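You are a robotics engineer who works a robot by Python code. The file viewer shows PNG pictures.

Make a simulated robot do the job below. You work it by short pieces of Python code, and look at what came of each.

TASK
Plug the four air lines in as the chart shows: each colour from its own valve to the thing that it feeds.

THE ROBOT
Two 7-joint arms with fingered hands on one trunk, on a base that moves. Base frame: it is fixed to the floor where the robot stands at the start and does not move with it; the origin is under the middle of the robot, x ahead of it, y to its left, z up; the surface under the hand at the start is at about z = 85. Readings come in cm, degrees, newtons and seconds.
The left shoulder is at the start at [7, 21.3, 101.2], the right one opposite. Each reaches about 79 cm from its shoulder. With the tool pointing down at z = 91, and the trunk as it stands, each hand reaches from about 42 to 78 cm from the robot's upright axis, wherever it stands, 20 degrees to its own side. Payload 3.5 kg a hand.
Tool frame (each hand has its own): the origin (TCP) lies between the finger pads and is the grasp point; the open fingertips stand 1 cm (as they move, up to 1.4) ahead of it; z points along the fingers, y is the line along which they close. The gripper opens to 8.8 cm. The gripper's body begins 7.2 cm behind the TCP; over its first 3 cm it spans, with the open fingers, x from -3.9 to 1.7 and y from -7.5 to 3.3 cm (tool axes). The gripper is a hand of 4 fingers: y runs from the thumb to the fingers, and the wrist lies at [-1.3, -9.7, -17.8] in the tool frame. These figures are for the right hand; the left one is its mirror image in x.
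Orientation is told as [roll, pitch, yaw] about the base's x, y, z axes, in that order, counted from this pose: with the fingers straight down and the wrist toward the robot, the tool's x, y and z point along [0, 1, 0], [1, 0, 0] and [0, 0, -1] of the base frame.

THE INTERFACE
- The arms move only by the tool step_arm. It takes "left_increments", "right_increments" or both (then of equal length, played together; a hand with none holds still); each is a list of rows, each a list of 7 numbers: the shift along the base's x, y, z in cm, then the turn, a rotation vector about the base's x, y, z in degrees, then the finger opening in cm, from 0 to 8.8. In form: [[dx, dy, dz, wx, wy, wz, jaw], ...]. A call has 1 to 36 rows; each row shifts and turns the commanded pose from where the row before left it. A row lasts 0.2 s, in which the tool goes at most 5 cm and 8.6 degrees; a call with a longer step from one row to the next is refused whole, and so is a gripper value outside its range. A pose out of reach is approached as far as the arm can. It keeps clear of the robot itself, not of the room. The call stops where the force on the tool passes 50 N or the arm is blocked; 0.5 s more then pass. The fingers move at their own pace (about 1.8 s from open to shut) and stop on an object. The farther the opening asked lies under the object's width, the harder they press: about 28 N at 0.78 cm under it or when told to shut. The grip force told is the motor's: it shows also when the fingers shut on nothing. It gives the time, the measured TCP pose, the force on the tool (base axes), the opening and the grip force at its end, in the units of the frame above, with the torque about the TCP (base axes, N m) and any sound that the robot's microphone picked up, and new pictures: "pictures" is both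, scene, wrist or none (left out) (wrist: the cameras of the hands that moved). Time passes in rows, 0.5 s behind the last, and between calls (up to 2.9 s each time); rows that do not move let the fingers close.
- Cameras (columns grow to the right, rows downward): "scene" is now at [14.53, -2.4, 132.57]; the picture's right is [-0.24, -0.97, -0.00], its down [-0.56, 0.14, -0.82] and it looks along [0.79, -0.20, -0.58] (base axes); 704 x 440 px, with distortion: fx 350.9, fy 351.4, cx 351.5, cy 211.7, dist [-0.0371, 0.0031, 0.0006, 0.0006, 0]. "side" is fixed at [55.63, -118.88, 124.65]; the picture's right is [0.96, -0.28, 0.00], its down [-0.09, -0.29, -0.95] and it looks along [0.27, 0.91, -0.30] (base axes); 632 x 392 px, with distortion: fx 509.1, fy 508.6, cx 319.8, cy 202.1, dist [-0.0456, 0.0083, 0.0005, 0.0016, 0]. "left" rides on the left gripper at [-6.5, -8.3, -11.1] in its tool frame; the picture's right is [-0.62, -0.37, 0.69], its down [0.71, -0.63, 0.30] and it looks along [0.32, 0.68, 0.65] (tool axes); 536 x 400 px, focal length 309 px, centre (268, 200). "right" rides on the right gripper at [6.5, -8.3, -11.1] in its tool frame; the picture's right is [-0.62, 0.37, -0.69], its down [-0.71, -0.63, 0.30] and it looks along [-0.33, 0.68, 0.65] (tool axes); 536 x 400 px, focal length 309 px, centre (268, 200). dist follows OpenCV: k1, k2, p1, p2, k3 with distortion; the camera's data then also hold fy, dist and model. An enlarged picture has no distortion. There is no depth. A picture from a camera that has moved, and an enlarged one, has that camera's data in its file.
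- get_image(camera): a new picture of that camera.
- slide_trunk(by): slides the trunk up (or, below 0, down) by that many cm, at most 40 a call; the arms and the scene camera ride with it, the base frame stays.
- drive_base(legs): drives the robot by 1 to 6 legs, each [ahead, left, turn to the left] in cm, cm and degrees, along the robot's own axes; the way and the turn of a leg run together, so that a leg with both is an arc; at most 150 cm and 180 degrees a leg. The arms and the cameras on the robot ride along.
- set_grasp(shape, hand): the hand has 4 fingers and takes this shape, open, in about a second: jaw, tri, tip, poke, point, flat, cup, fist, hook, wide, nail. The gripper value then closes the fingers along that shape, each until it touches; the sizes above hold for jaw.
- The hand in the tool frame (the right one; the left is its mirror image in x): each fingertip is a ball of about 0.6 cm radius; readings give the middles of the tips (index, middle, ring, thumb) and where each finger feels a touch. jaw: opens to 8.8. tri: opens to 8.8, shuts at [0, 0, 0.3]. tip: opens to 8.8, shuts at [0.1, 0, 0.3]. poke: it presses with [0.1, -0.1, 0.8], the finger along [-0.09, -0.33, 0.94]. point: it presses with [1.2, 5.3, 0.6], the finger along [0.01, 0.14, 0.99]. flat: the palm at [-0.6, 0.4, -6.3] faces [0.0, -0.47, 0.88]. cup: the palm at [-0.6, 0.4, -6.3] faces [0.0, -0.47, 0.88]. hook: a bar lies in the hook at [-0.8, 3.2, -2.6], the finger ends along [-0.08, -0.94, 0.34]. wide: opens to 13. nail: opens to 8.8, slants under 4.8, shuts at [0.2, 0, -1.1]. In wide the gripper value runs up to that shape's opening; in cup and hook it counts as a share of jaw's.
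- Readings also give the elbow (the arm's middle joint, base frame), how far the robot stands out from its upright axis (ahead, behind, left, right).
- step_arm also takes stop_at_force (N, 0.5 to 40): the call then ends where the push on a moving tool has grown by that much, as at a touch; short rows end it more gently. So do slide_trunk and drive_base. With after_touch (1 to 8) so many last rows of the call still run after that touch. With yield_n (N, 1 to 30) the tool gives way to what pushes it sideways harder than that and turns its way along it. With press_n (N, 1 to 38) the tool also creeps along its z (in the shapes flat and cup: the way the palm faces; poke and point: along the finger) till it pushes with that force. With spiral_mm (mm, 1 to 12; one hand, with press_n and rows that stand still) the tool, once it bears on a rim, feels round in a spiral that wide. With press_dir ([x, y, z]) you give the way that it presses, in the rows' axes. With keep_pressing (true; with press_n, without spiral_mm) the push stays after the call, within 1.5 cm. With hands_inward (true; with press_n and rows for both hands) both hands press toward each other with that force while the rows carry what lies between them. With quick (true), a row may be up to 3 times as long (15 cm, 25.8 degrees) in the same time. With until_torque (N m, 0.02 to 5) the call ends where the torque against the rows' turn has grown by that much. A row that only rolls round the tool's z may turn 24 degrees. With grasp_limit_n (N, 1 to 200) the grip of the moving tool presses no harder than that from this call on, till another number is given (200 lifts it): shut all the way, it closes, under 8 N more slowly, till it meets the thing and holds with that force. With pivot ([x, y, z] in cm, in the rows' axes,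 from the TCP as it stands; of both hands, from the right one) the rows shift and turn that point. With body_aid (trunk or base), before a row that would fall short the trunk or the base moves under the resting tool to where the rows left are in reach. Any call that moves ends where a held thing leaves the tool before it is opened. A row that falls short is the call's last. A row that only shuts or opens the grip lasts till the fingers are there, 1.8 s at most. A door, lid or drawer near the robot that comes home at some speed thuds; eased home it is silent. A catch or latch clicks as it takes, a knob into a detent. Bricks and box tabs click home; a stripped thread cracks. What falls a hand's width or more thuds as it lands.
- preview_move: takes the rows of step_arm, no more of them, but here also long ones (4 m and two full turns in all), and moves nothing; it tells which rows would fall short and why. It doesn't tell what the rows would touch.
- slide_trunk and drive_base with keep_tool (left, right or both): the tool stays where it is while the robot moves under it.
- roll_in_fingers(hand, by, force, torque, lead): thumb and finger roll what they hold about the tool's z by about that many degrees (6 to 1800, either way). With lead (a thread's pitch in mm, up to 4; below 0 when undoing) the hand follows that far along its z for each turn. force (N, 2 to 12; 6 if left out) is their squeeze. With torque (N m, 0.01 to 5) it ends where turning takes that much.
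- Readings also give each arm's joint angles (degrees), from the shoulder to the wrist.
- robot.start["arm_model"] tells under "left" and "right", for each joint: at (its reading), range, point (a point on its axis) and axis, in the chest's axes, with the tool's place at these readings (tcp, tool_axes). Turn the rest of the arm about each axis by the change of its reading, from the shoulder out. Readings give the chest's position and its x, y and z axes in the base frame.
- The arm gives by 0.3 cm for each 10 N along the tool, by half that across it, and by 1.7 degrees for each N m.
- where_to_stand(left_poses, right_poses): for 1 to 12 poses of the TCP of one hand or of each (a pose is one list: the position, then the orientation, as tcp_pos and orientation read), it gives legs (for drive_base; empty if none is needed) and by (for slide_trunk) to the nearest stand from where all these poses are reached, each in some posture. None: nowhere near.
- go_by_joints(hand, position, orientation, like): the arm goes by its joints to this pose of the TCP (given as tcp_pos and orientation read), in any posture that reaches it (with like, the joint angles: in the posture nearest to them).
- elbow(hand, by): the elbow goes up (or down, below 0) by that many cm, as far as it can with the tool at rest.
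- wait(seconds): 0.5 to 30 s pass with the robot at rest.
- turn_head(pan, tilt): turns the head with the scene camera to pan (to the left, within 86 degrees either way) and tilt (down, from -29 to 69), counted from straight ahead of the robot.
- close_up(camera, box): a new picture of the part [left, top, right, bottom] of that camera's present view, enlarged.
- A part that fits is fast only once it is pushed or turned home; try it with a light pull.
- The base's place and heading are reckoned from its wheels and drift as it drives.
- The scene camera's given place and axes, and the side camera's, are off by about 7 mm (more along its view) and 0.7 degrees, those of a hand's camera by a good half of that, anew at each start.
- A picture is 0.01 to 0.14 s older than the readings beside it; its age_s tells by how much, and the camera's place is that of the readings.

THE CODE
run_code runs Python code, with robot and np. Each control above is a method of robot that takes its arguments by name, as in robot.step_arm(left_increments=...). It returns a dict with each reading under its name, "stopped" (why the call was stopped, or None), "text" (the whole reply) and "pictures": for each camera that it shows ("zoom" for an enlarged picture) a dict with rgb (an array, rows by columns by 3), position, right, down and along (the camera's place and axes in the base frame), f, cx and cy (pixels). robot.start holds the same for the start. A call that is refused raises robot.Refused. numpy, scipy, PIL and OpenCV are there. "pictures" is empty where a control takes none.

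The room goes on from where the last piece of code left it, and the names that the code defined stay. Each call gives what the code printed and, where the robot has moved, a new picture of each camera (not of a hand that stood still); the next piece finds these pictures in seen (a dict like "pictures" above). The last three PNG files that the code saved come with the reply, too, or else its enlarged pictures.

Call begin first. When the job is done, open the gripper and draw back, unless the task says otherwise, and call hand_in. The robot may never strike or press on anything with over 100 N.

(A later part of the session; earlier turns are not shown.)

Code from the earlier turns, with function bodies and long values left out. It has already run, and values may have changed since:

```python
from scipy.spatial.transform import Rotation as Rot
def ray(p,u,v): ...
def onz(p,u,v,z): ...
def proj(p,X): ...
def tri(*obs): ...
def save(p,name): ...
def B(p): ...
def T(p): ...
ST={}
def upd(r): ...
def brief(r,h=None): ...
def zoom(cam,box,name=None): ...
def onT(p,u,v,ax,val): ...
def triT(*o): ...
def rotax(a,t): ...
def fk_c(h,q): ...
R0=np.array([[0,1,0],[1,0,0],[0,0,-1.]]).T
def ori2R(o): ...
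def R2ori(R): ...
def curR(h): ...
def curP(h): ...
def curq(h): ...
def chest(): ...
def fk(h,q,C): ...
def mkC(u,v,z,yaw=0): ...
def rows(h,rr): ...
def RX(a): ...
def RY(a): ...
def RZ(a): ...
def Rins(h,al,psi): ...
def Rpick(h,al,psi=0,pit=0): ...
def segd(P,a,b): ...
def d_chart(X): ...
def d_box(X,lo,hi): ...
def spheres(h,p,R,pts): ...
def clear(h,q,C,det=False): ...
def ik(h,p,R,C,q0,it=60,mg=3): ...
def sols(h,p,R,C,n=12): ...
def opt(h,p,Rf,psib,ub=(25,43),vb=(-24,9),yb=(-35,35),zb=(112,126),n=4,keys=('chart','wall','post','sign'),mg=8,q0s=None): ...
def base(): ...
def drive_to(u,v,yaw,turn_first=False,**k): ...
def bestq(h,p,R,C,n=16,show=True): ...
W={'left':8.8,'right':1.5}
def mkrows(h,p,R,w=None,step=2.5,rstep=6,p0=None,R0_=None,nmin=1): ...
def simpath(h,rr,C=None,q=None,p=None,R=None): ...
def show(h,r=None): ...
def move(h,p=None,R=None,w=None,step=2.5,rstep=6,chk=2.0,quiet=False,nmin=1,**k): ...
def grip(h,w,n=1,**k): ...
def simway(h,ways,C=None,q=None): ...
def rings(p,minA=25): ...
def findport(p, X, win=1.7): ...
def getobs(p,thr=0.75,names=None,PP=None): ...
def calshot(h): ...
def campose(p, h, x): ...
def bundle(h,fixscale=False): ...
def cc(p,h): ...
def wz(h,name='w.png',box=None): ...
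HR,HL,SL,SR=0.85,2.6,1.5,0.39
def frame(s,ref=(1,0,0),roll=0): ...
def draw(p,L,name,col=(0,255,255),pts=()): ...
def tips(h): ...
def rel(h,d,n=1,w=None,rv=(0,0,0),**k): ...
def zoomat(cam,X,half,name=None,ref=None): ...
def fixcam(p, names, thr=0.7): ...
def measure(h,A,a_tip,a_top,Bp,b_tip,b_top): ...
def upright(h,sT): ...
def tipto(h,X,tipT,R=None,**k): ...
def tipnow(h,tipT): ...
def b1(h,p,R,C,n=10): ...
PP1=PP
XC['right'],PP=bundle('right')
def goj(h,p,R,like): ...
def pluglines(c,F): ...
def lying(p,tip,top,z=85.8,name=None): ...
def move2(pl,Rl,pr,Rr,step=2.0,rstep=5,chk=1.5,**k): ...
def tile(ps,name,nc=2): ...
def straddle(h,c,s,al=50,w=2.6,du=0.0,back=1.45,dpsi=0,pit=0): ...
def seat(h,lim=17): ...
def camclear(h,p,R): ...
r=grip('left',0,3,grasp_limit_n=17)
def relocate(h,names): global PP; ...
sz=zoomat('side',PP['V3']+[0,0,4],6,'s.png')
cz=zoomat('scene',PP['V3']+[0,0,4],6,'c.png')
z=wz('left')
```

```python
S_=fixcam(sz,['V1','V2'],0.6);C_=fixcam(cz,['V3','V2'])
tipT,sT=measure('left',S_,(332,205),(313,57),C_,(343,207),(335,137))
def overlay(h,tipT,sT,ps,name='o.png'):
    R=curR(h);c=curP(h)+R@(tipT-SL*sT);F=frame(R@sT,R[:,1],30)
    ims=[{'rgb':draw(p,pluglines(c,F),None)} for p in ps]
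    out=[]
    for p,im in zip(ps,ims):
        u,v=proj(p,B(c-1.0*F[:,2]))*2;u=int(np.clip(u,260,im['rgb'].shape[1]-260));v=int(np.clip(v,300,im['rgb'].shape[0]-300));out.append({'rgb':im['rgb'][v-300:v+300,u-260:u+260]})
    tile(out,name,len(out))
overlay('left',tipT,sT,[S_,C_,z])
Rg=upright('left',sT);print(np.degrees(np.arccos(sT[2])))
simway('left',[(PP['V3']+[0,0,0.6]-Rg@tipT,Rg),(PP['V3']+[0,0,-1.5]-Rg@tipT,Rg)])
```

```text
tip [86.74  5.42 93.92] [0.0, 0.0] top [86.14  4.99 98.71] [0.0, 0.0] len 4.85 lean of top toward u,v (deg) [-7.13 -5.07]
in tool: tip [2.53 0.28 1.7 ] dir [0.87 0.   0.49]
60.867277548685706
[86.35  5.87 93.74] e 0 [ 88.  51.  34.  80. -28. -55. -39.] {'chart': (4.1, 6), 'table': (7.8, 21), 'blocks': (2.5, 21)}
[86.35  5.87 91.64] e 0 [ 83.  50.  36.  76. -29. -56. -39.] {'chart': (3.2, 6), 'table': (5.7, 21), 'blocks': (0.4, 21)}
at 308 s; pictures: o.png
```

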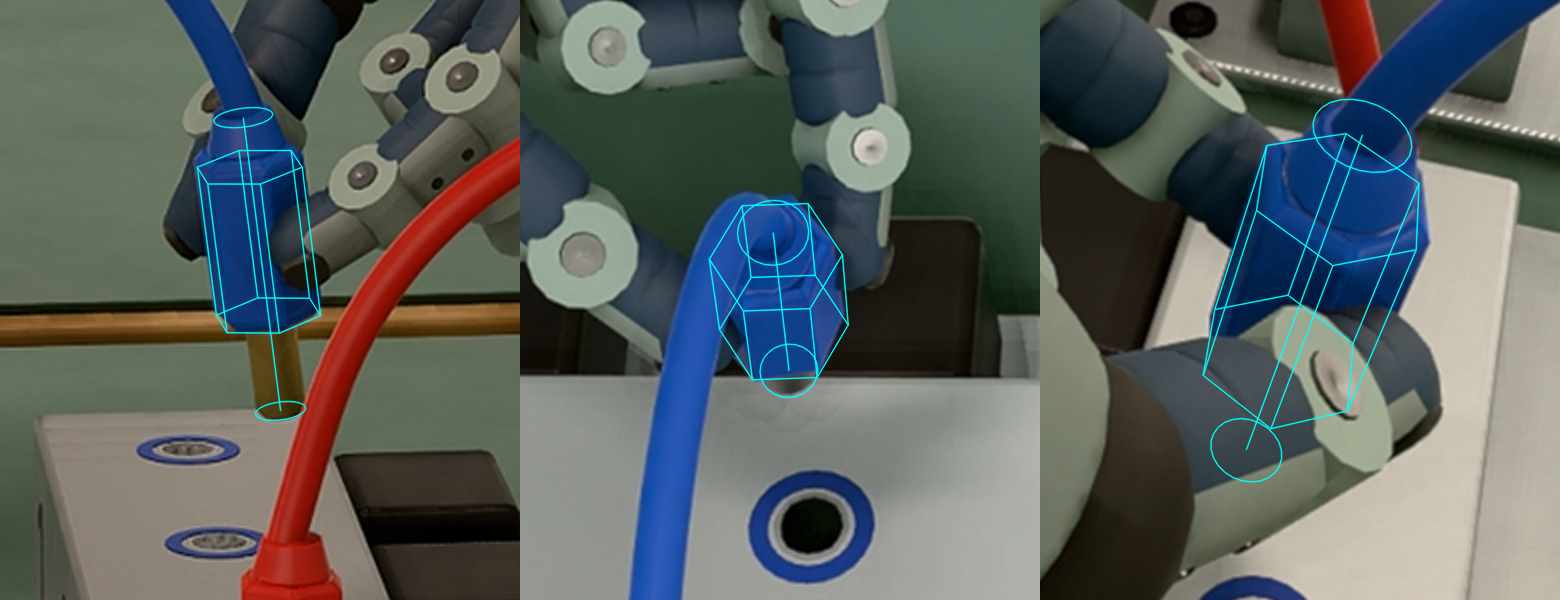

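```python
tipto('left',PP['V3']+[0,0,2.5],tipT,Rg)
r=robot.elbow(hand='left',by=3);upd(r);show('left',r)
tipto('left',PP['V3']+[0,0,0.6],tipT,Rg)
print(tipnow('left',tipT))
sz=zoomat('side',PP['V3']+[0,0,2.5],4.2,'s.png');cz=zoomat('scene',PP['V3']+[0,0,2],4.2,'c.png')
```

```text
left p [86.34  5.78 95.49] F [-0.86 -0.86 -1.5 ] M [ 0.04 -0.03  0.  ] w 1.21 g 17.2 q [ 94.  52.  31.  84. -26. -54. -40.] {'chart': 4.9, 'table': 9.7, 'blocks': 4.4}
  > left_touch: [[-0.09, 0.95, 0.36], -, -, [-0.14, -0.79, 0.17]]
  > left joints allow a turn about the tool's z of: [30.0, -170.0]
left p [86.37  5.81 95.47] F [ 0.35 -0.24  0.1 ] M [-0.03  0.    0.  ] w 1.15 g 17.3 q [ 94.  48.  22.  81. -41. -52. -31.] {'chart': 5.3, 'table': 9.8, 'blocks': 4.5}
  > left_touch: [[-0.08, 0.83, 0.3], -, -, [-0.06, -0.68, 0.22]]
  > left hand out of reach, approached as far as the arm can: row 1
left p [86.35  6.   93.84] F [-0.15 -0.33 -0.2 ] M [ 0.   -0.02  0.01] w 1.15 g 17.2 q [ 90.  47.  24.  77. -42. -53. -30.] {'chart': 4.5, 'table': 8.1, 'blocks': 2.8}
  > left_touch: [[-0.04, 0.83, 0.35], -, -, [0.03, -0.75, 0.17]]
  > left joints allow a turn about the tool's z of: [30.0, -180.0]
[86.29  5.63 90.8 ]
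at 312 s; pictures: scene, left, side, s.png, c.png
```

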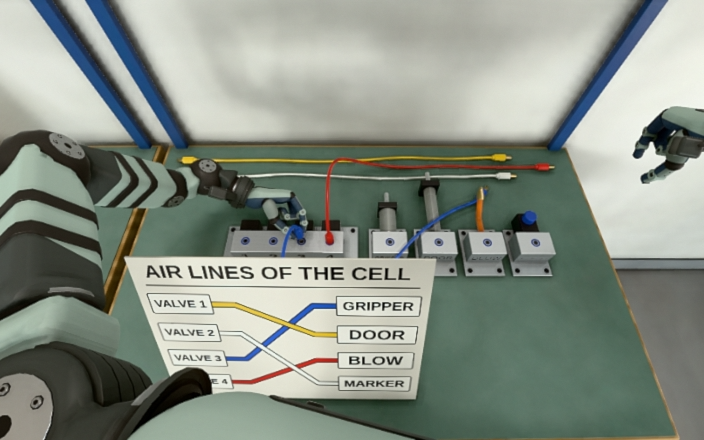

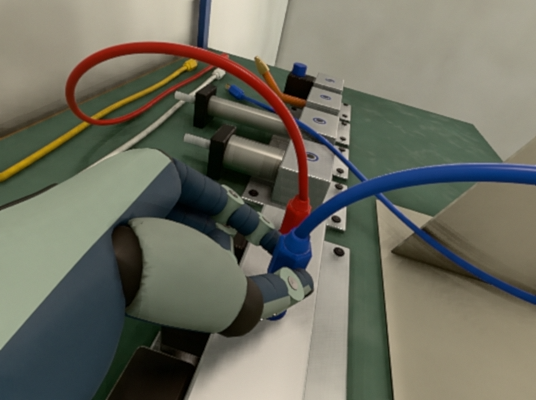

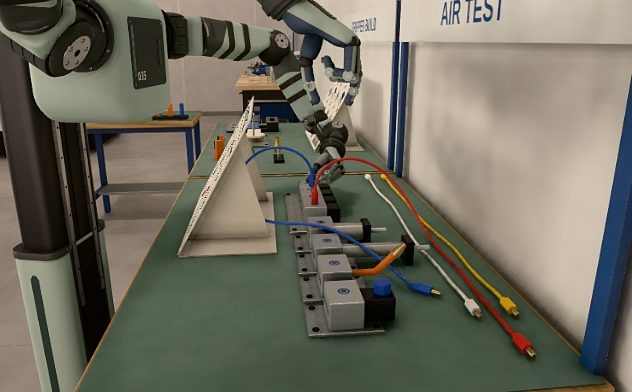

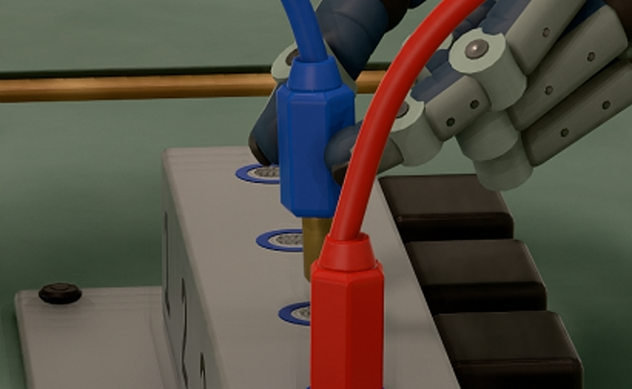

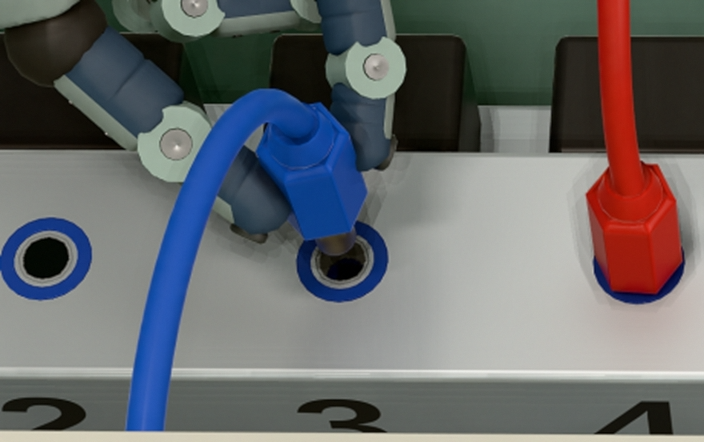

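```python
S_=dict(sz)
for k in('right','down','along'): S_[k]=fixcam.__globals__['S_'].get('fix',np.eye(3))@sz[k]
f=findport(sz,PP['V2']);print(f)
def applyfix(p,Rm):
    q=dict(p)
    for k in('right','down','along'): q[k]=Rm@p[k]
    q['fix']=Rm;return q
def fixpx(p,n,uv):
    o,d=ray(p,*uv);t=B(PP[n])-o;t/=np.linalg.norm(t);return applyfix(p,Rot.from_rotvec(np.cross(d,t)).as_matrix())
S_=fixpx(sz,'V2',(295,240));C_=fixpx(cz,'V3',(343,261))
print(proj(S_,B(PP['V3'])),proj(S_,B(PP['V1'])),proj(C_,B(PP['V2'])))
tipT,sT=measure('left',S_,(321,276),(313,62),C_,(338,241),(296,120));print(PP['V3'])
overlay('left',tipT,sT,[S_,C_])
```

```text
(array([86.28, 10.92, 90.1 ]), array([292.35, 240.09]), 0.5878396034240723)
[320.02 314.36] [271.79 171.58] [ 44.49 257.71]
tip [86.31  5.5  90.96] [0.01, 0.01] top [86.25  5.7  95.71] [0.07, 0.07] len 4.75 lean of top toward u,v (deg) [-0.73  2.41]
in tool: tip [2.36 0.39 1.67] dir [0.87 0.05 0.49]
[86.3  5.5 90.1]
at 312 s; pictures: o.png
```

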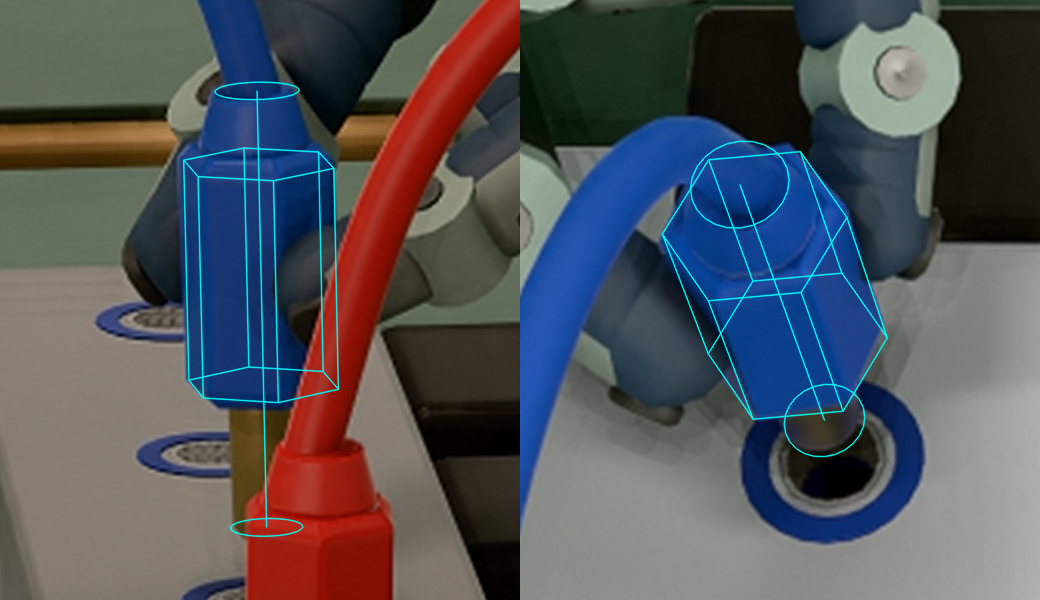

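```python
def turn_about_tip(h,rv,tipT,d=(0,0,0),n=2):
    t=curR(h)@tipT;Rm=Rot.from_rotvec(rv,degrees=True).as_matrix()
    return rel(h,np.array(d)+t-Rm@t,n=n,rv=rv)
turn_about_tip('left',[1.5,0.5,0],tipT,d=(0,0,-0.5));print(tipnow('left',tipT))
cz=zoomat('scene',PP['V3']+[0,0,2],4.2,'c0.png')
rel('left',[0,0,-1.7],n=11,stop_at_force=6);print(tipnow('left',tipT))
sz=zoomat('side',PP['V3']+[0,0,2.5],4.2,'s.png');cz=zoomat('scene',PP['V3']+[0,0,2],4.2,'c.png')
```

```text
left p [86.32  5.73 93.48] F [-0.61  0.6   0.3 ] M [ 0.02  0.04 -0.02] w 1.15 g 16.9 q [ 90.  46.  24.  77. -41. -52. -30.] {'chart': 4.6, 'table': 7.6, 'blocks': 2.3}
  > left_touch: [[-0.06, 0.75, 0.35], -, -, [0.05, -0.64, 0.18]]
  > left joints allow a turn about the tool's z of: [30.0, -180.0]
[86.26  5.3  90.59]
left p [86.46  5.72 92.08] F [ 0.76 -0.27  1.8 ] M [-0.06 -0.   -0.02] w 1.16 g 17.5 q [ 86.  45.  26.  74. -42. -53. -30.] {'chart': 3.9, 'table': 6.3, 'blocks': 1.0}
  STOPPED stopped in row 11 (left hand): the force on the tool changed by as much as was asked; the commanded pose now lies on the row's line, as far along as the tool got
  > left_touch: [[-0.11, 0.85, 0.27], -, -, [-0.1, -0.71, 0.13]]
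  > left joints allow a turn about the tool's z of: [30.0, -170.0]
  > stopped in row 11 (left hand): the force on the tool changed by as much as was asked; the commanded pose now lies on the row's line, as far along as the tool got
[86.4   5.3  89.19]
at 316 s; pictures: scene, left, side, c0.png, s.png, c.png
```

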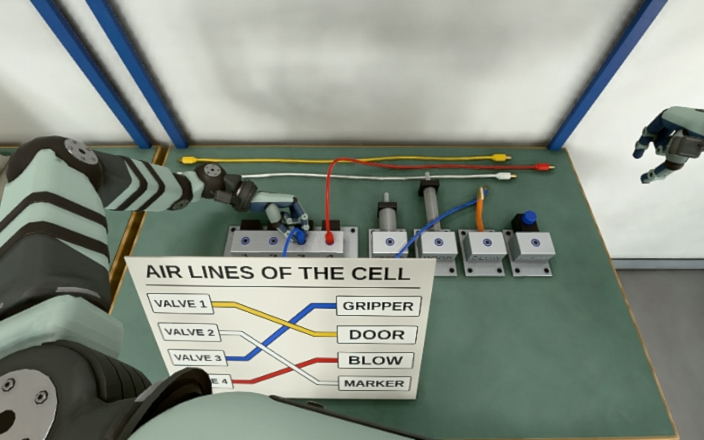

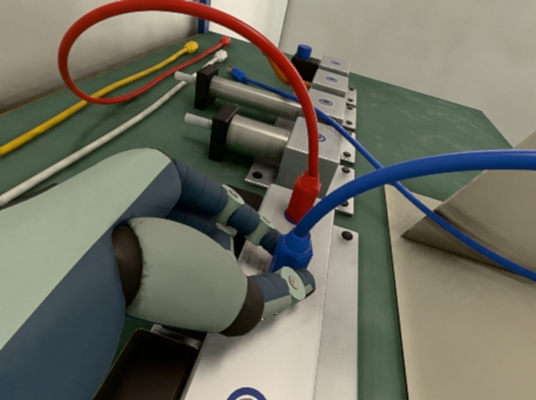

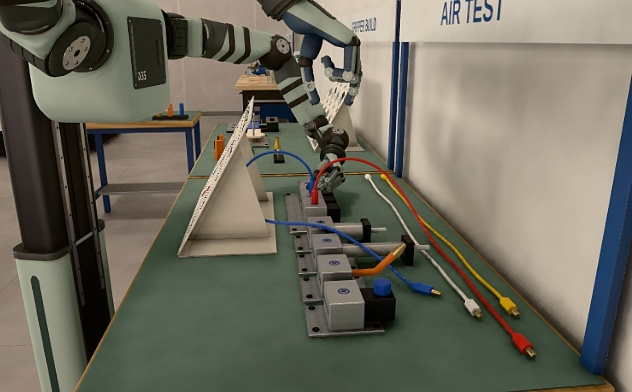

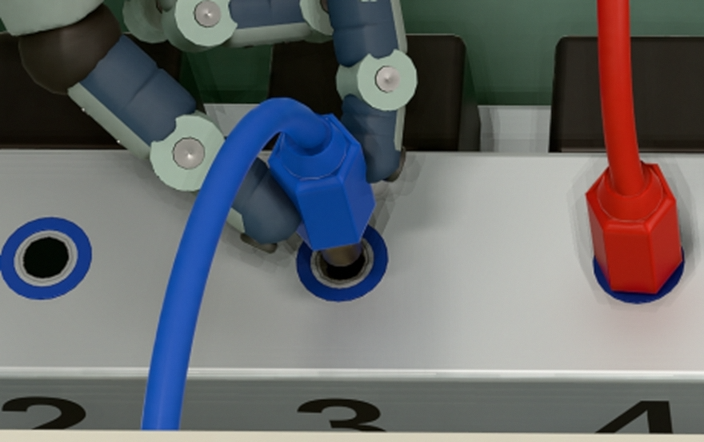

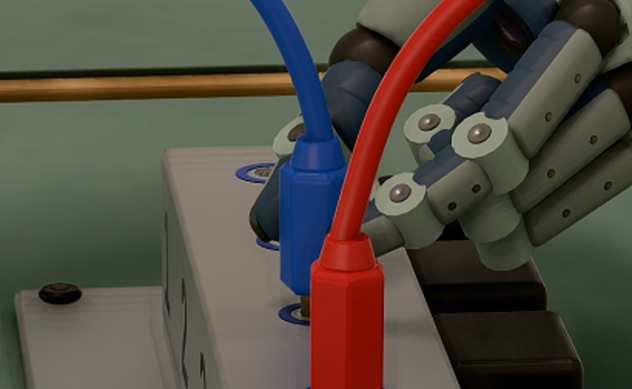

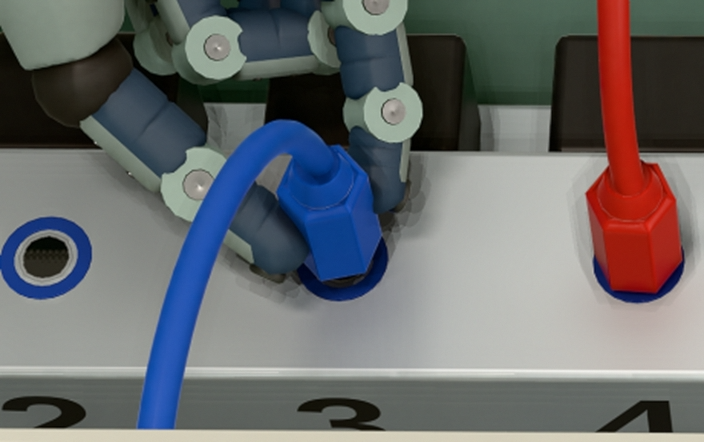

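```python
r=grip('left',0,2,grasp_limit_n=28);show('left',r)
r=rel('left',[0,0,-1.1],n=11,stop_at_force=22);print(tipnow('left',tipT))
sz=zoomat('side',PP['V3']+[0,0,2.5],4.2,'s.png');cz=zoomat('scene',PP['V3']+[0,0,2],4.2,'c.png')
```

```text
left p [86.4   5.83 92.01] F [ 0.93 -0.65  2.3 ] M [-0.01 -0.06 -0.01] w 1.05 g 27.9 q [ 86.  46.  26.  74. -42. -53. -30.] {'chart': 3.9, 'table': 6.3, 'blocks': 1.0}
  > left_mean force: [0.63, -0.49, 2.7]
  > left_touch: [[-0.13, 0.86, 0.31], -, -, [-0.16, -0.77, 0.15]]
  > right_mean force: [-0.16, -0.38, -0.14]
  > left joints allow a turn about the tool's z of: [30.0, -170.0]
left p [86.47  5.79 91.3 ] F [ 0.84  0.45 11.6 ] M [-0.08  0.01  0.  ] w 1.12 g 28.5 q [ 83.  45.  28.  72. -43. -54. -30.] {'chart': 3.3, 'table': 5.4, 'blocks': 0.1}
  > left_touch: [[-0.21, 0.83, 0.31], -, -, [-0.23, -0.69, 0.25]]
  > left joints allow a turn about the tool's z of: [20.0, -170.0]
  > heard: snap
[86.42  5.36 88.41]
at 319 s; pictures: scene, left, side, s.png, c.png
```

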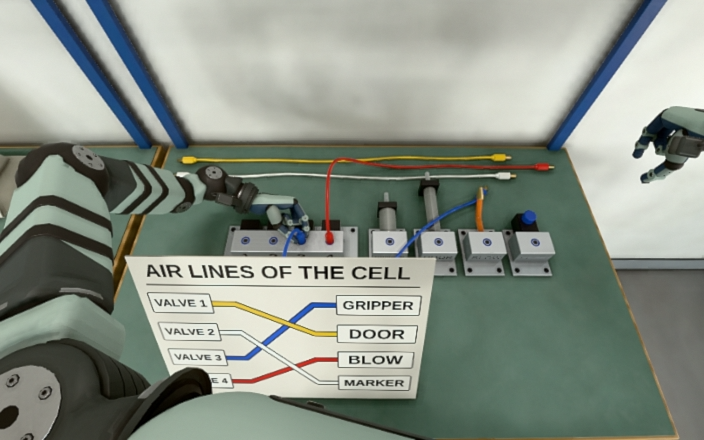

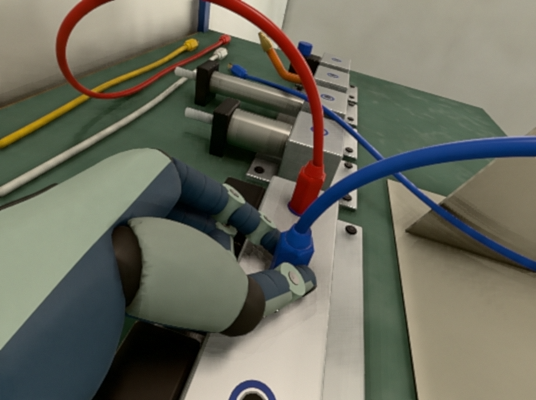

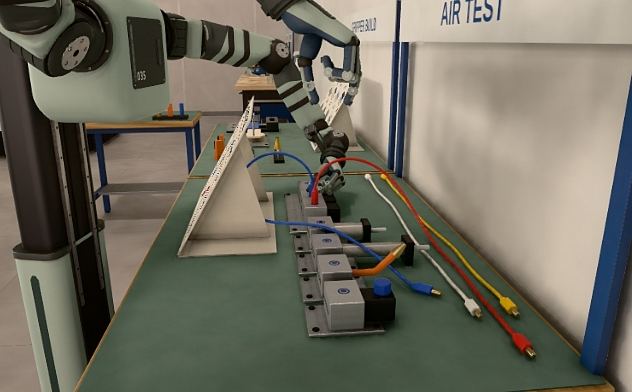

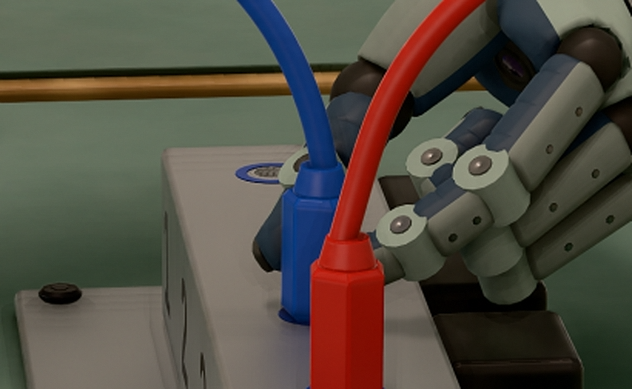

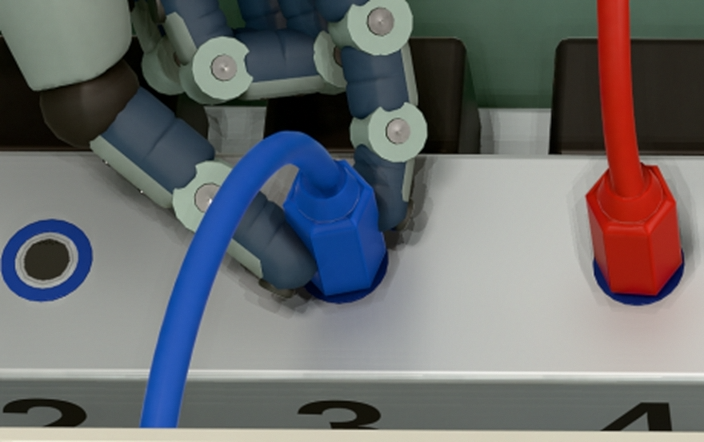

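```python
def pulltest(h):
    z0=curP(h)[2]
    r=robot.step_arm(**rows(h,[[0,0,0.2,0,0,0,W[h]]]*2));upd(r)
    for i in range(6):
        r=robot.step_arm(**rows(h,[[0,0,0.1,0,0,0,W[h]]]*2+[[0,0,0,0,0,0,W[h]]]*3));upd(r)
        f=r.get(h+'_mean force',r[h+'_force']);print('  pull',np.array(f),'rise',round(curP(h)[2]-z0,2))
        if f[2]<-3.5: break
    p=zoomat('scene',curP(h),4.2,'pull.png')
    r=robot.step_arm(**rows(h,[[0,0,-0.15,0,0,0,W[h]]]*2));upd(r)
pulltest('left')
r=grip('left',3.0,3,grasp_limit_n=17)
R=curR('left')
rel('left',-3.2*R[:,2]+[0,0,0.6],n=4,stop_at_force=6)
rel('left',[1,9,3],n=5)
```

```text
pull [ 1.18 -0.47  2.94] rise 0.16
  pull [-0.11 -2.18 -2.59] rise 0.36
  pull [-1.13  0.62 -6.78] rise 0.3
left p [88.75  7.37 93.57] F [-0.06 -0.21  0.  ] M [0.02 0.   0.01] w 3.27 g 0.0 q [ 86.  47.  30.  69. -42. -59. -26.] {'chart': 4.6, 'table': 7.8, 'blocks': 2.5}
  > left joints allow a turn about the tool's z of: [20.0, -170.0]
left p [89.57 16.4  96.73] F [-0.68  0.39  0.3 ] M [ 0.   -0.01 -0.01] w 3.27 g 0.1 q [ 84.  57.  36.  61. -43. -75. -24.] {'chart': 5.3, 'table': 10.9, 'blocks': 5.6}
  > left joints allow a turn about the tool's z of: [10.0, -170.0]
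at 329 s; pictures: scene, left, side, pull.png
```

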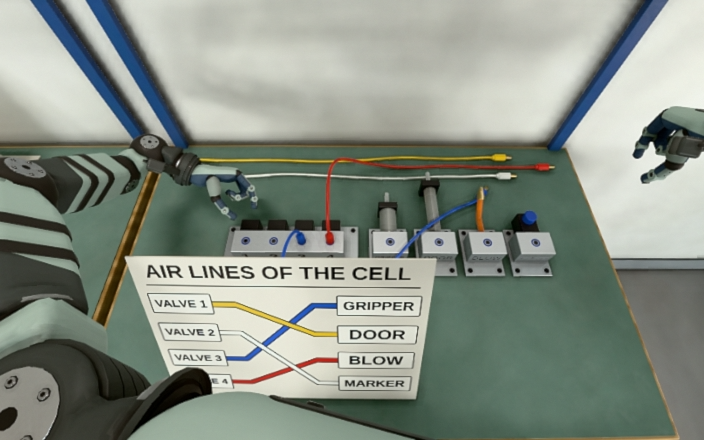

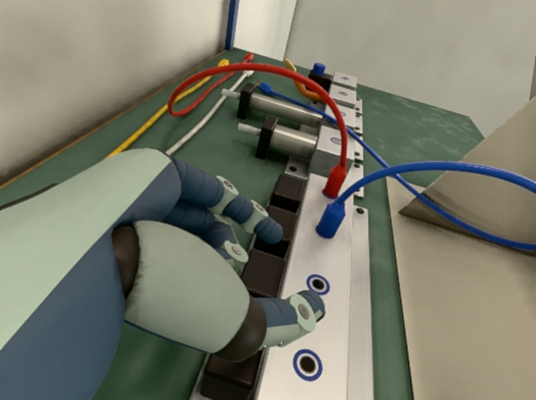

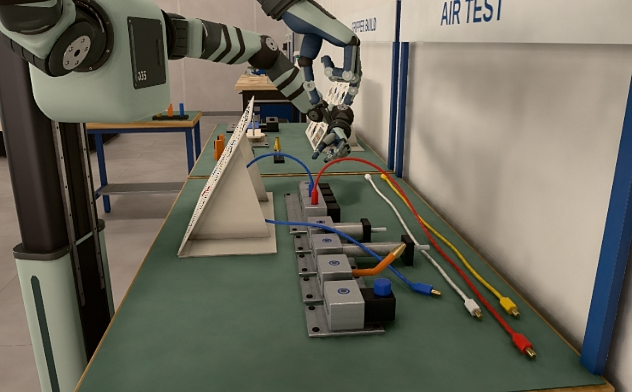

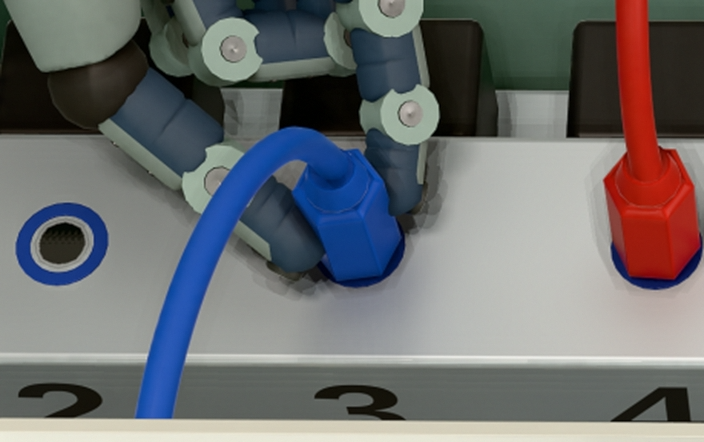

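```python
move('left',[99,26,101],RZ(-25)@RX(-5)@R0)
u0,v0,y0=base();d=RZ(y0).T@np.array([41.3-u0,4-v0,0])
r=robot.drive_base(legs=[[float(d[0]),float(d[1]),0],[0,0,float(-32-y0)]],keep_tool='left',stop_at_force=10);upd(r);print(r['stopped'],np.array(base()));show('left');show('right')
r=robot.turn_head(pan=34,tilt=60);upd(r)
move('left',[105.5,36.5,91.5],Rpick('left',50),w=2.8,stop_at_force=6)
zL=wz('left','wl.png',[250,120,450,320])
```

```text
left p [ 99.21  26.1  101.08] F [ 0.   0.  -0.4] M [-0.02  0.01 -0.02] w 3.27 g 0.1 q [137.  34. -28.  98. -30.  -8. -43.] {}
  > left joints allow a turn about the tool's z of: [200.0, -290.0]
None [ 41.37   4.01 -31.8 ]
left p [ 99.1   25.81 101.04] F [-0.36 -0.27 -0.3 ] M [ 0.02  0.   -0.01] w 3.27 g 0.1 q [152.  39. -51. 114. -33.   1. -47.] {}
right p [ 68.41 -47.81 118.16] F [-0.08 -0.12 -0.1 ] M [ 0.   -0.01  0.03] w 2.77 g 0.1 q [146.  58.  50. 111.  63.  -3. -43.] {}
left p [105.43  36.59  91.66] F [-0.23  0.16 -0.2 ] M [ 0.02  0.03 -0.02] w 2.58 g 0.1 q [110.  27. -22.  98.  25.  28.  -6.] {'chart': 10.5, 'table': 7.8, 'wall': 6.7, 'blocks': 5.0, 'post': 6.7}
  > left joints allow a turn about the tool's z of: [140.0, -90.0]
at 344 s; pictures: scene, right, left, side, wl.png
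```

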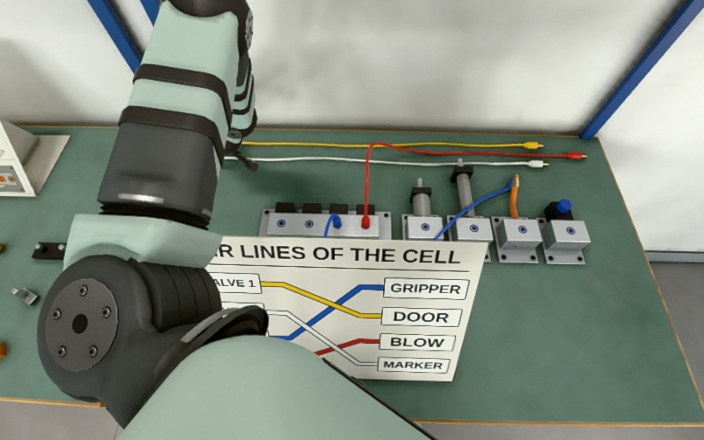

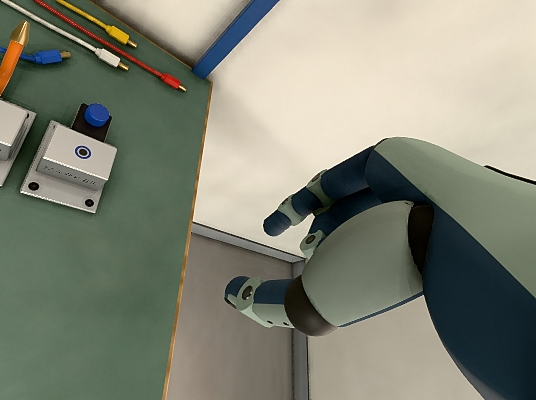

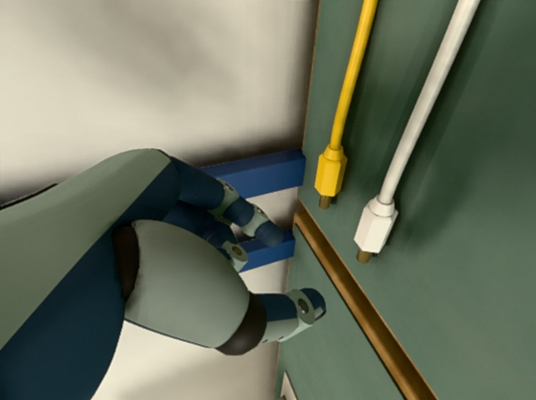

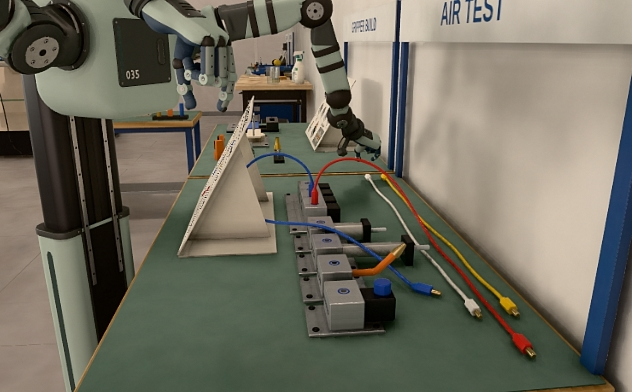

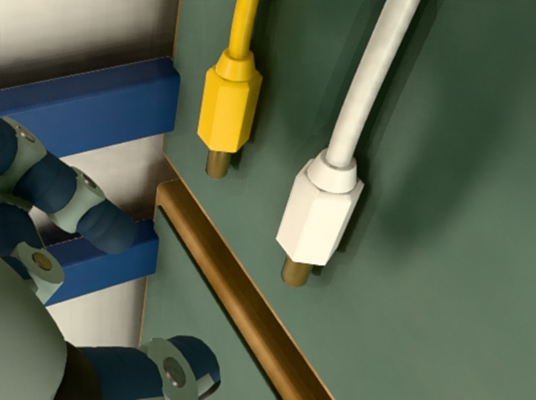

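```python
cW,sW=lying(zL,(294,275),(339,158),name='ol.png');cY,sY=lying(zL,(217,168),(238,53))
print('post',onT(zL,177,73,2,85),onT(zL,176,130,2,85),onT(zL,168,57,2,85),'edge',onT(zL,178,10,2,85))
straddle('left',cW,sW,al=50,w=2.6,back=1.45)
zL=wz('left','wl.png')
```

```text
tip [106.29  39.81  85.8 ] top [106.25  34.96  85.8 ] len 4.85 dir 89.5 hexfront [106.28  38.28  85.8 ]
tip [111.15  39.59  85.8 ] top [111.25  34.86  85.8 ] len 4.74 dir 91.2 hexfront [111.18  38.12  85.8 ]
post [116.11  38.89  85.  ] [115.61  41.51  85.  ] [117.    38.67  85.  ] edge [116.62  36.31  85.  ]
left p [106.32  36.73  85.86] F [0.48 0.18 0.1 ] M [ 0.02 -0.03  0.01] w 2.51 g 0.1 q [ 98.  28. -16.  86.  25.  26.  -4.] {'chart': 7.8, 'table': 2.2, 'wall': 5.9, 'blocks': 3.0, 'post': 6.0}
  STOPPED stopped in row 9 (left hand): the force on the tool changed by as much as was asked; the commanded pose now lies on the row's line, as far along as the tool got
  > left joints allow a turn about the tool's z of: [110.0, -70.0]
  > stopped in row 9 (left hand): the force on the tool changed by as much as was asked; the commanded pose now lies on the row's line, as far along as the tool got
goal [106.26  36.83  85.8 ] tips [array([108.32,  36.93,  85.65]), array([104.32,  36.94,  85.61])]
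at 350 s; pictures: scene, left, side, ol.png, wl.png
```

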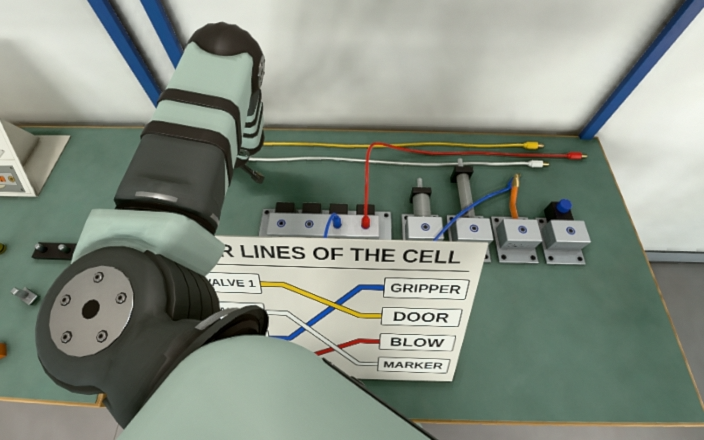

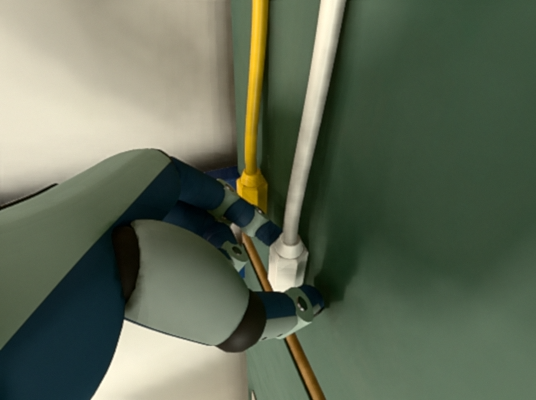

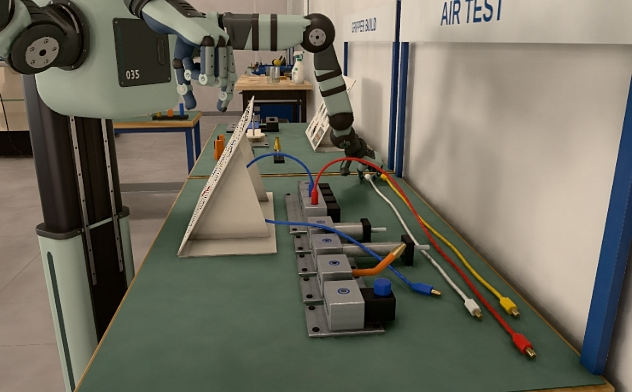

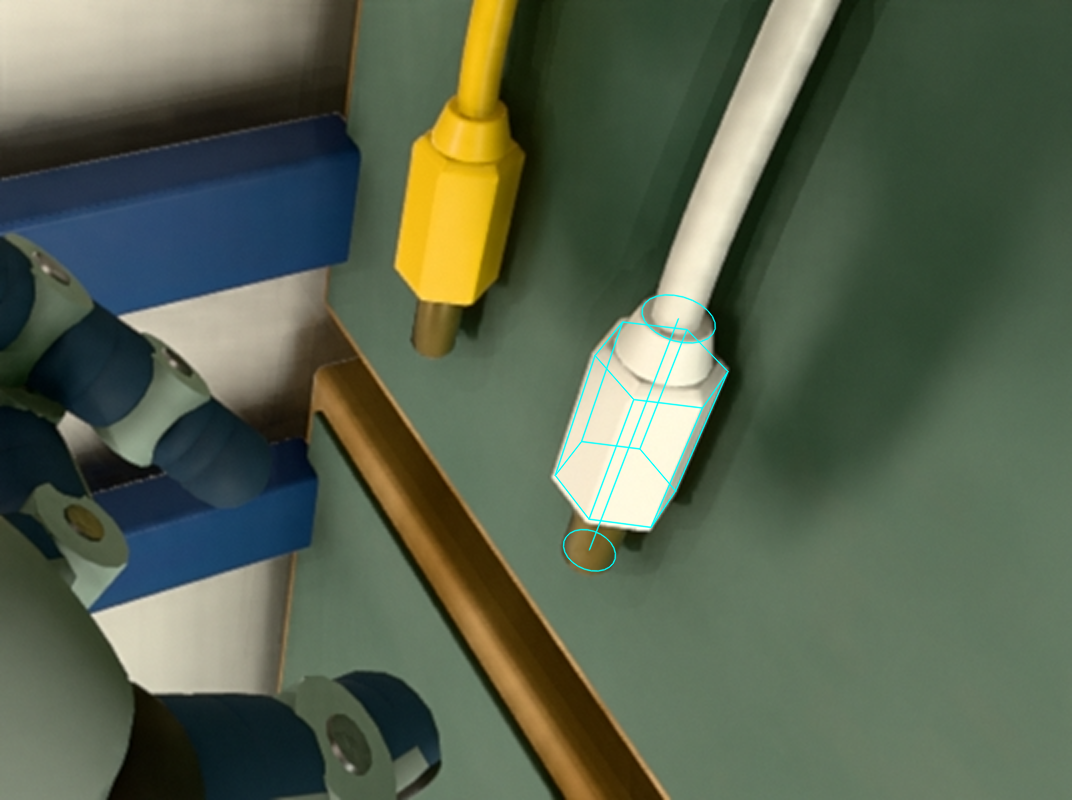

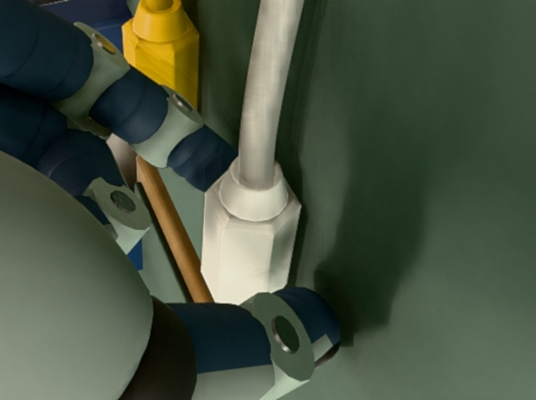

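```python
def take(h,dz=0.08,lim=17):
    if dz: r=robot.step_arm(**rows(h,[[0,0,dz,0,0,0,W[h]]]));upd(r)
    r=grip(h,0,3,grasp_limit_n=lim);show(h,r);print(ST[h+'_fingertips'])
    return wz(h,'w0.png')
z=take('left')
```

```text
left p [106.09  36.8   86.02] F [0.28 0.15 0.8 ] M [-0.02  0.05  0.01] w 1.12 g 10.1 q [ 98.  28. -16.  87.  25.  27.  -4.] {'chart': 8.0, 'table': 2.5, 'wall': 5.9, 'blocks': 2.9, 'post': 6.1}
  > left_mean force: [0.48, 0.63, 1.2]
  > left_touch: [[-0.11, 0.75, 0.33], -, -, [-0.23, -0.82, 0.41]]
  > right_mean force: [0.13, -0.08, -0.06]
  > left joints allow a turn about the tool's z of: [110.0, -70.0]
[[-0.17, 1.11, 0.27], [0.67, -0.34, -4.74], [2.03, -0.62, -5.33], [-0.2, -1.16, 0.24]]
at 352 s; pictures: scene, left, side, w0.png
```

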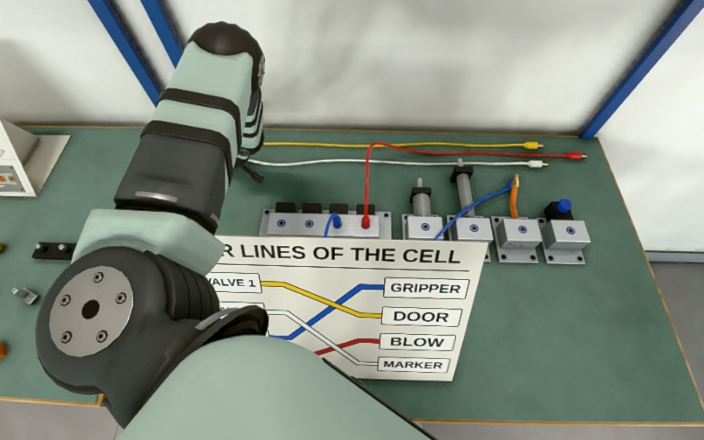

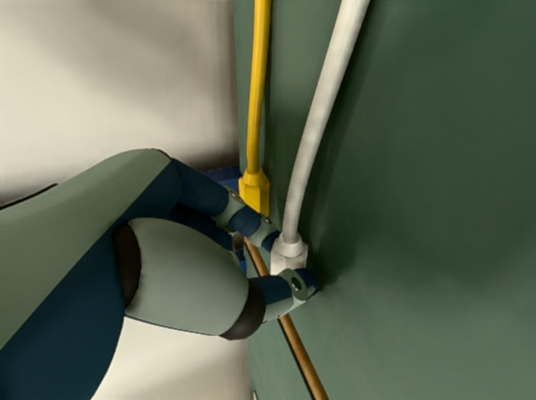

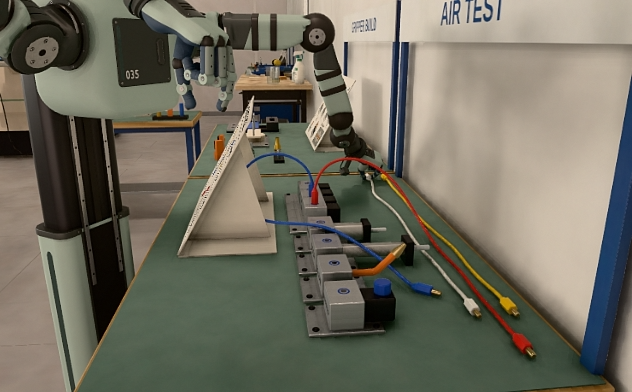

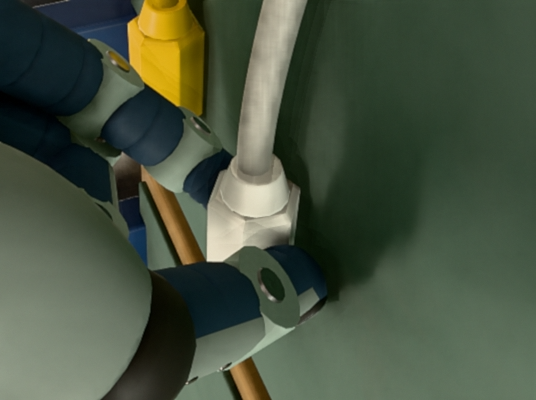

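```python
rel('left',[0,-0.5,3],n=5)
z=wz('left');c=zoomat('side',curP('left'),5,'s.png');print(ST['left_fingertips'])
```

```text
left p [106.43  36.26  89.09] F [-0.86  0.26 -0.2 ] M [ 0.05  0.03 -0.01] w 1.12 g 7.6 q [104.  27. -19.  92.  25.  27.  -5.] {'chart': 9.4, 'table': 5.4, 'wall': 5.8, 'blocks': 3.7, 'post': 6.4}
  > left_touch: [[-0.06, 0.77, 0.35], -, -, [-0.19, -0.82, 0.31]]
  > left joints allow a turn about the tool's z of: [120.0, -70.0]
[[0.0, 1.07, 0.35], [0.71, -0.22, -4.95], [2.14, -0.28, -5.62], [-0.2, -1.16, 0.24]]
at 354 s; pictures: scene, left, side, w.png, s.png
```

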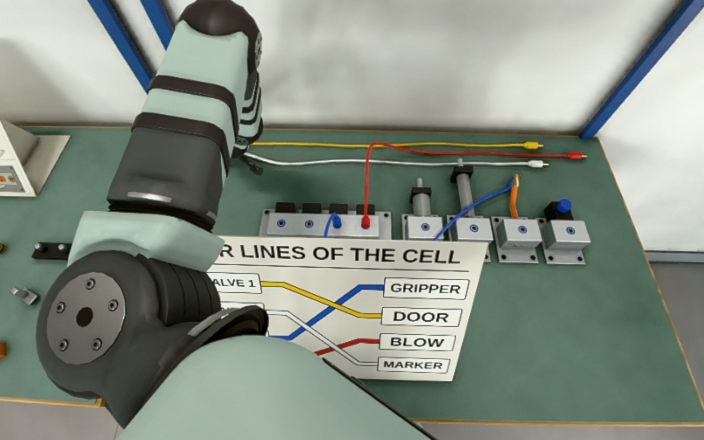

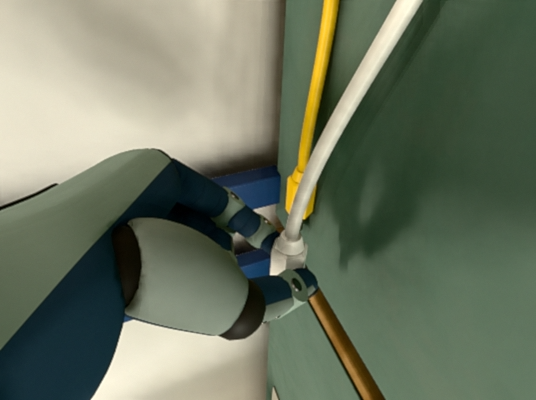

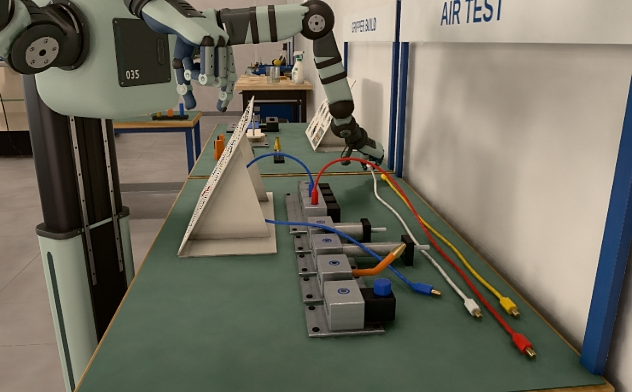

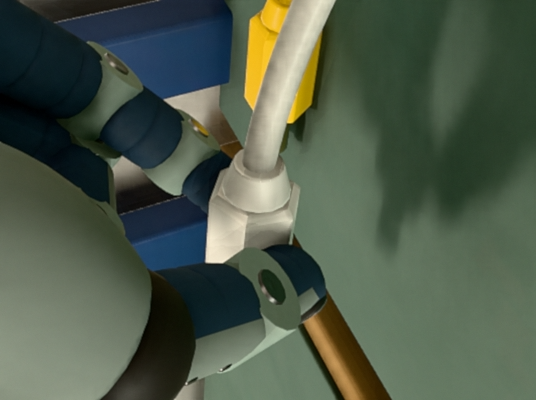

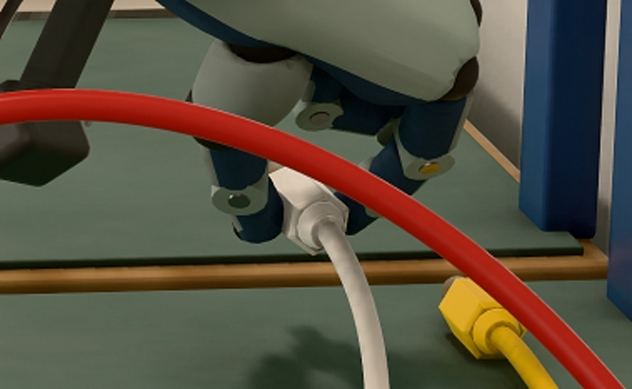

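```python
rel('left',[0,0.2,-2.3],n=4)
r=grip('left',0.9,2);print(r['left_width'],r['left_grip_force'],r['left_fingertips'])
r=grip('left',0.5,2);print(r['left_width'],r['left_grip_force'],r['left_fingertips'])
r=grip('left',0,3);print(r['left_width'],r['left_grip_force'],r['left_fingertips'])
z=wz('left')
```

```text
left p [106.26  36.37  86.73] F [-0.12  0.08  0.  ] M [-0.02  0.04  0.02] w 1.11 g 8.3 q [ 99.  28. -17.  88.  25.  27.  -4.] {'chart': 8.3, 'table': 3.1, 'wall': 5.8, 'blocks': 2.8, 'post': 6.3}
  > left_touch: [[0.06, 0.82, 0.32], -, -, [-0.14, -0.76, 0.33]]
  > left joints allow a turn about the tool's z of: [110.0, -70.0]
1.35 7.2 [[-0.12, 1.16, 0.36], [0.74, -0.09, -4.7], [2.05, -0.37, -5.3], [-0.14, -1.16, 0.2]]
1.22 7.4 [[-0.05, 1.13, 0.36], [0.67, -0.25, -4.9], [2.06, -0.36, -5.48], [0.01, -1.18, 0.12]]
1.22 7.9 [[-0.05, 1.13, 0.36], [0.77, -0.2, -5.03], [2.06, -0.36, -5.48], [0.01, -1.18, 0.12]]
at 357 s; pictures: scene, left, side, w.png
```

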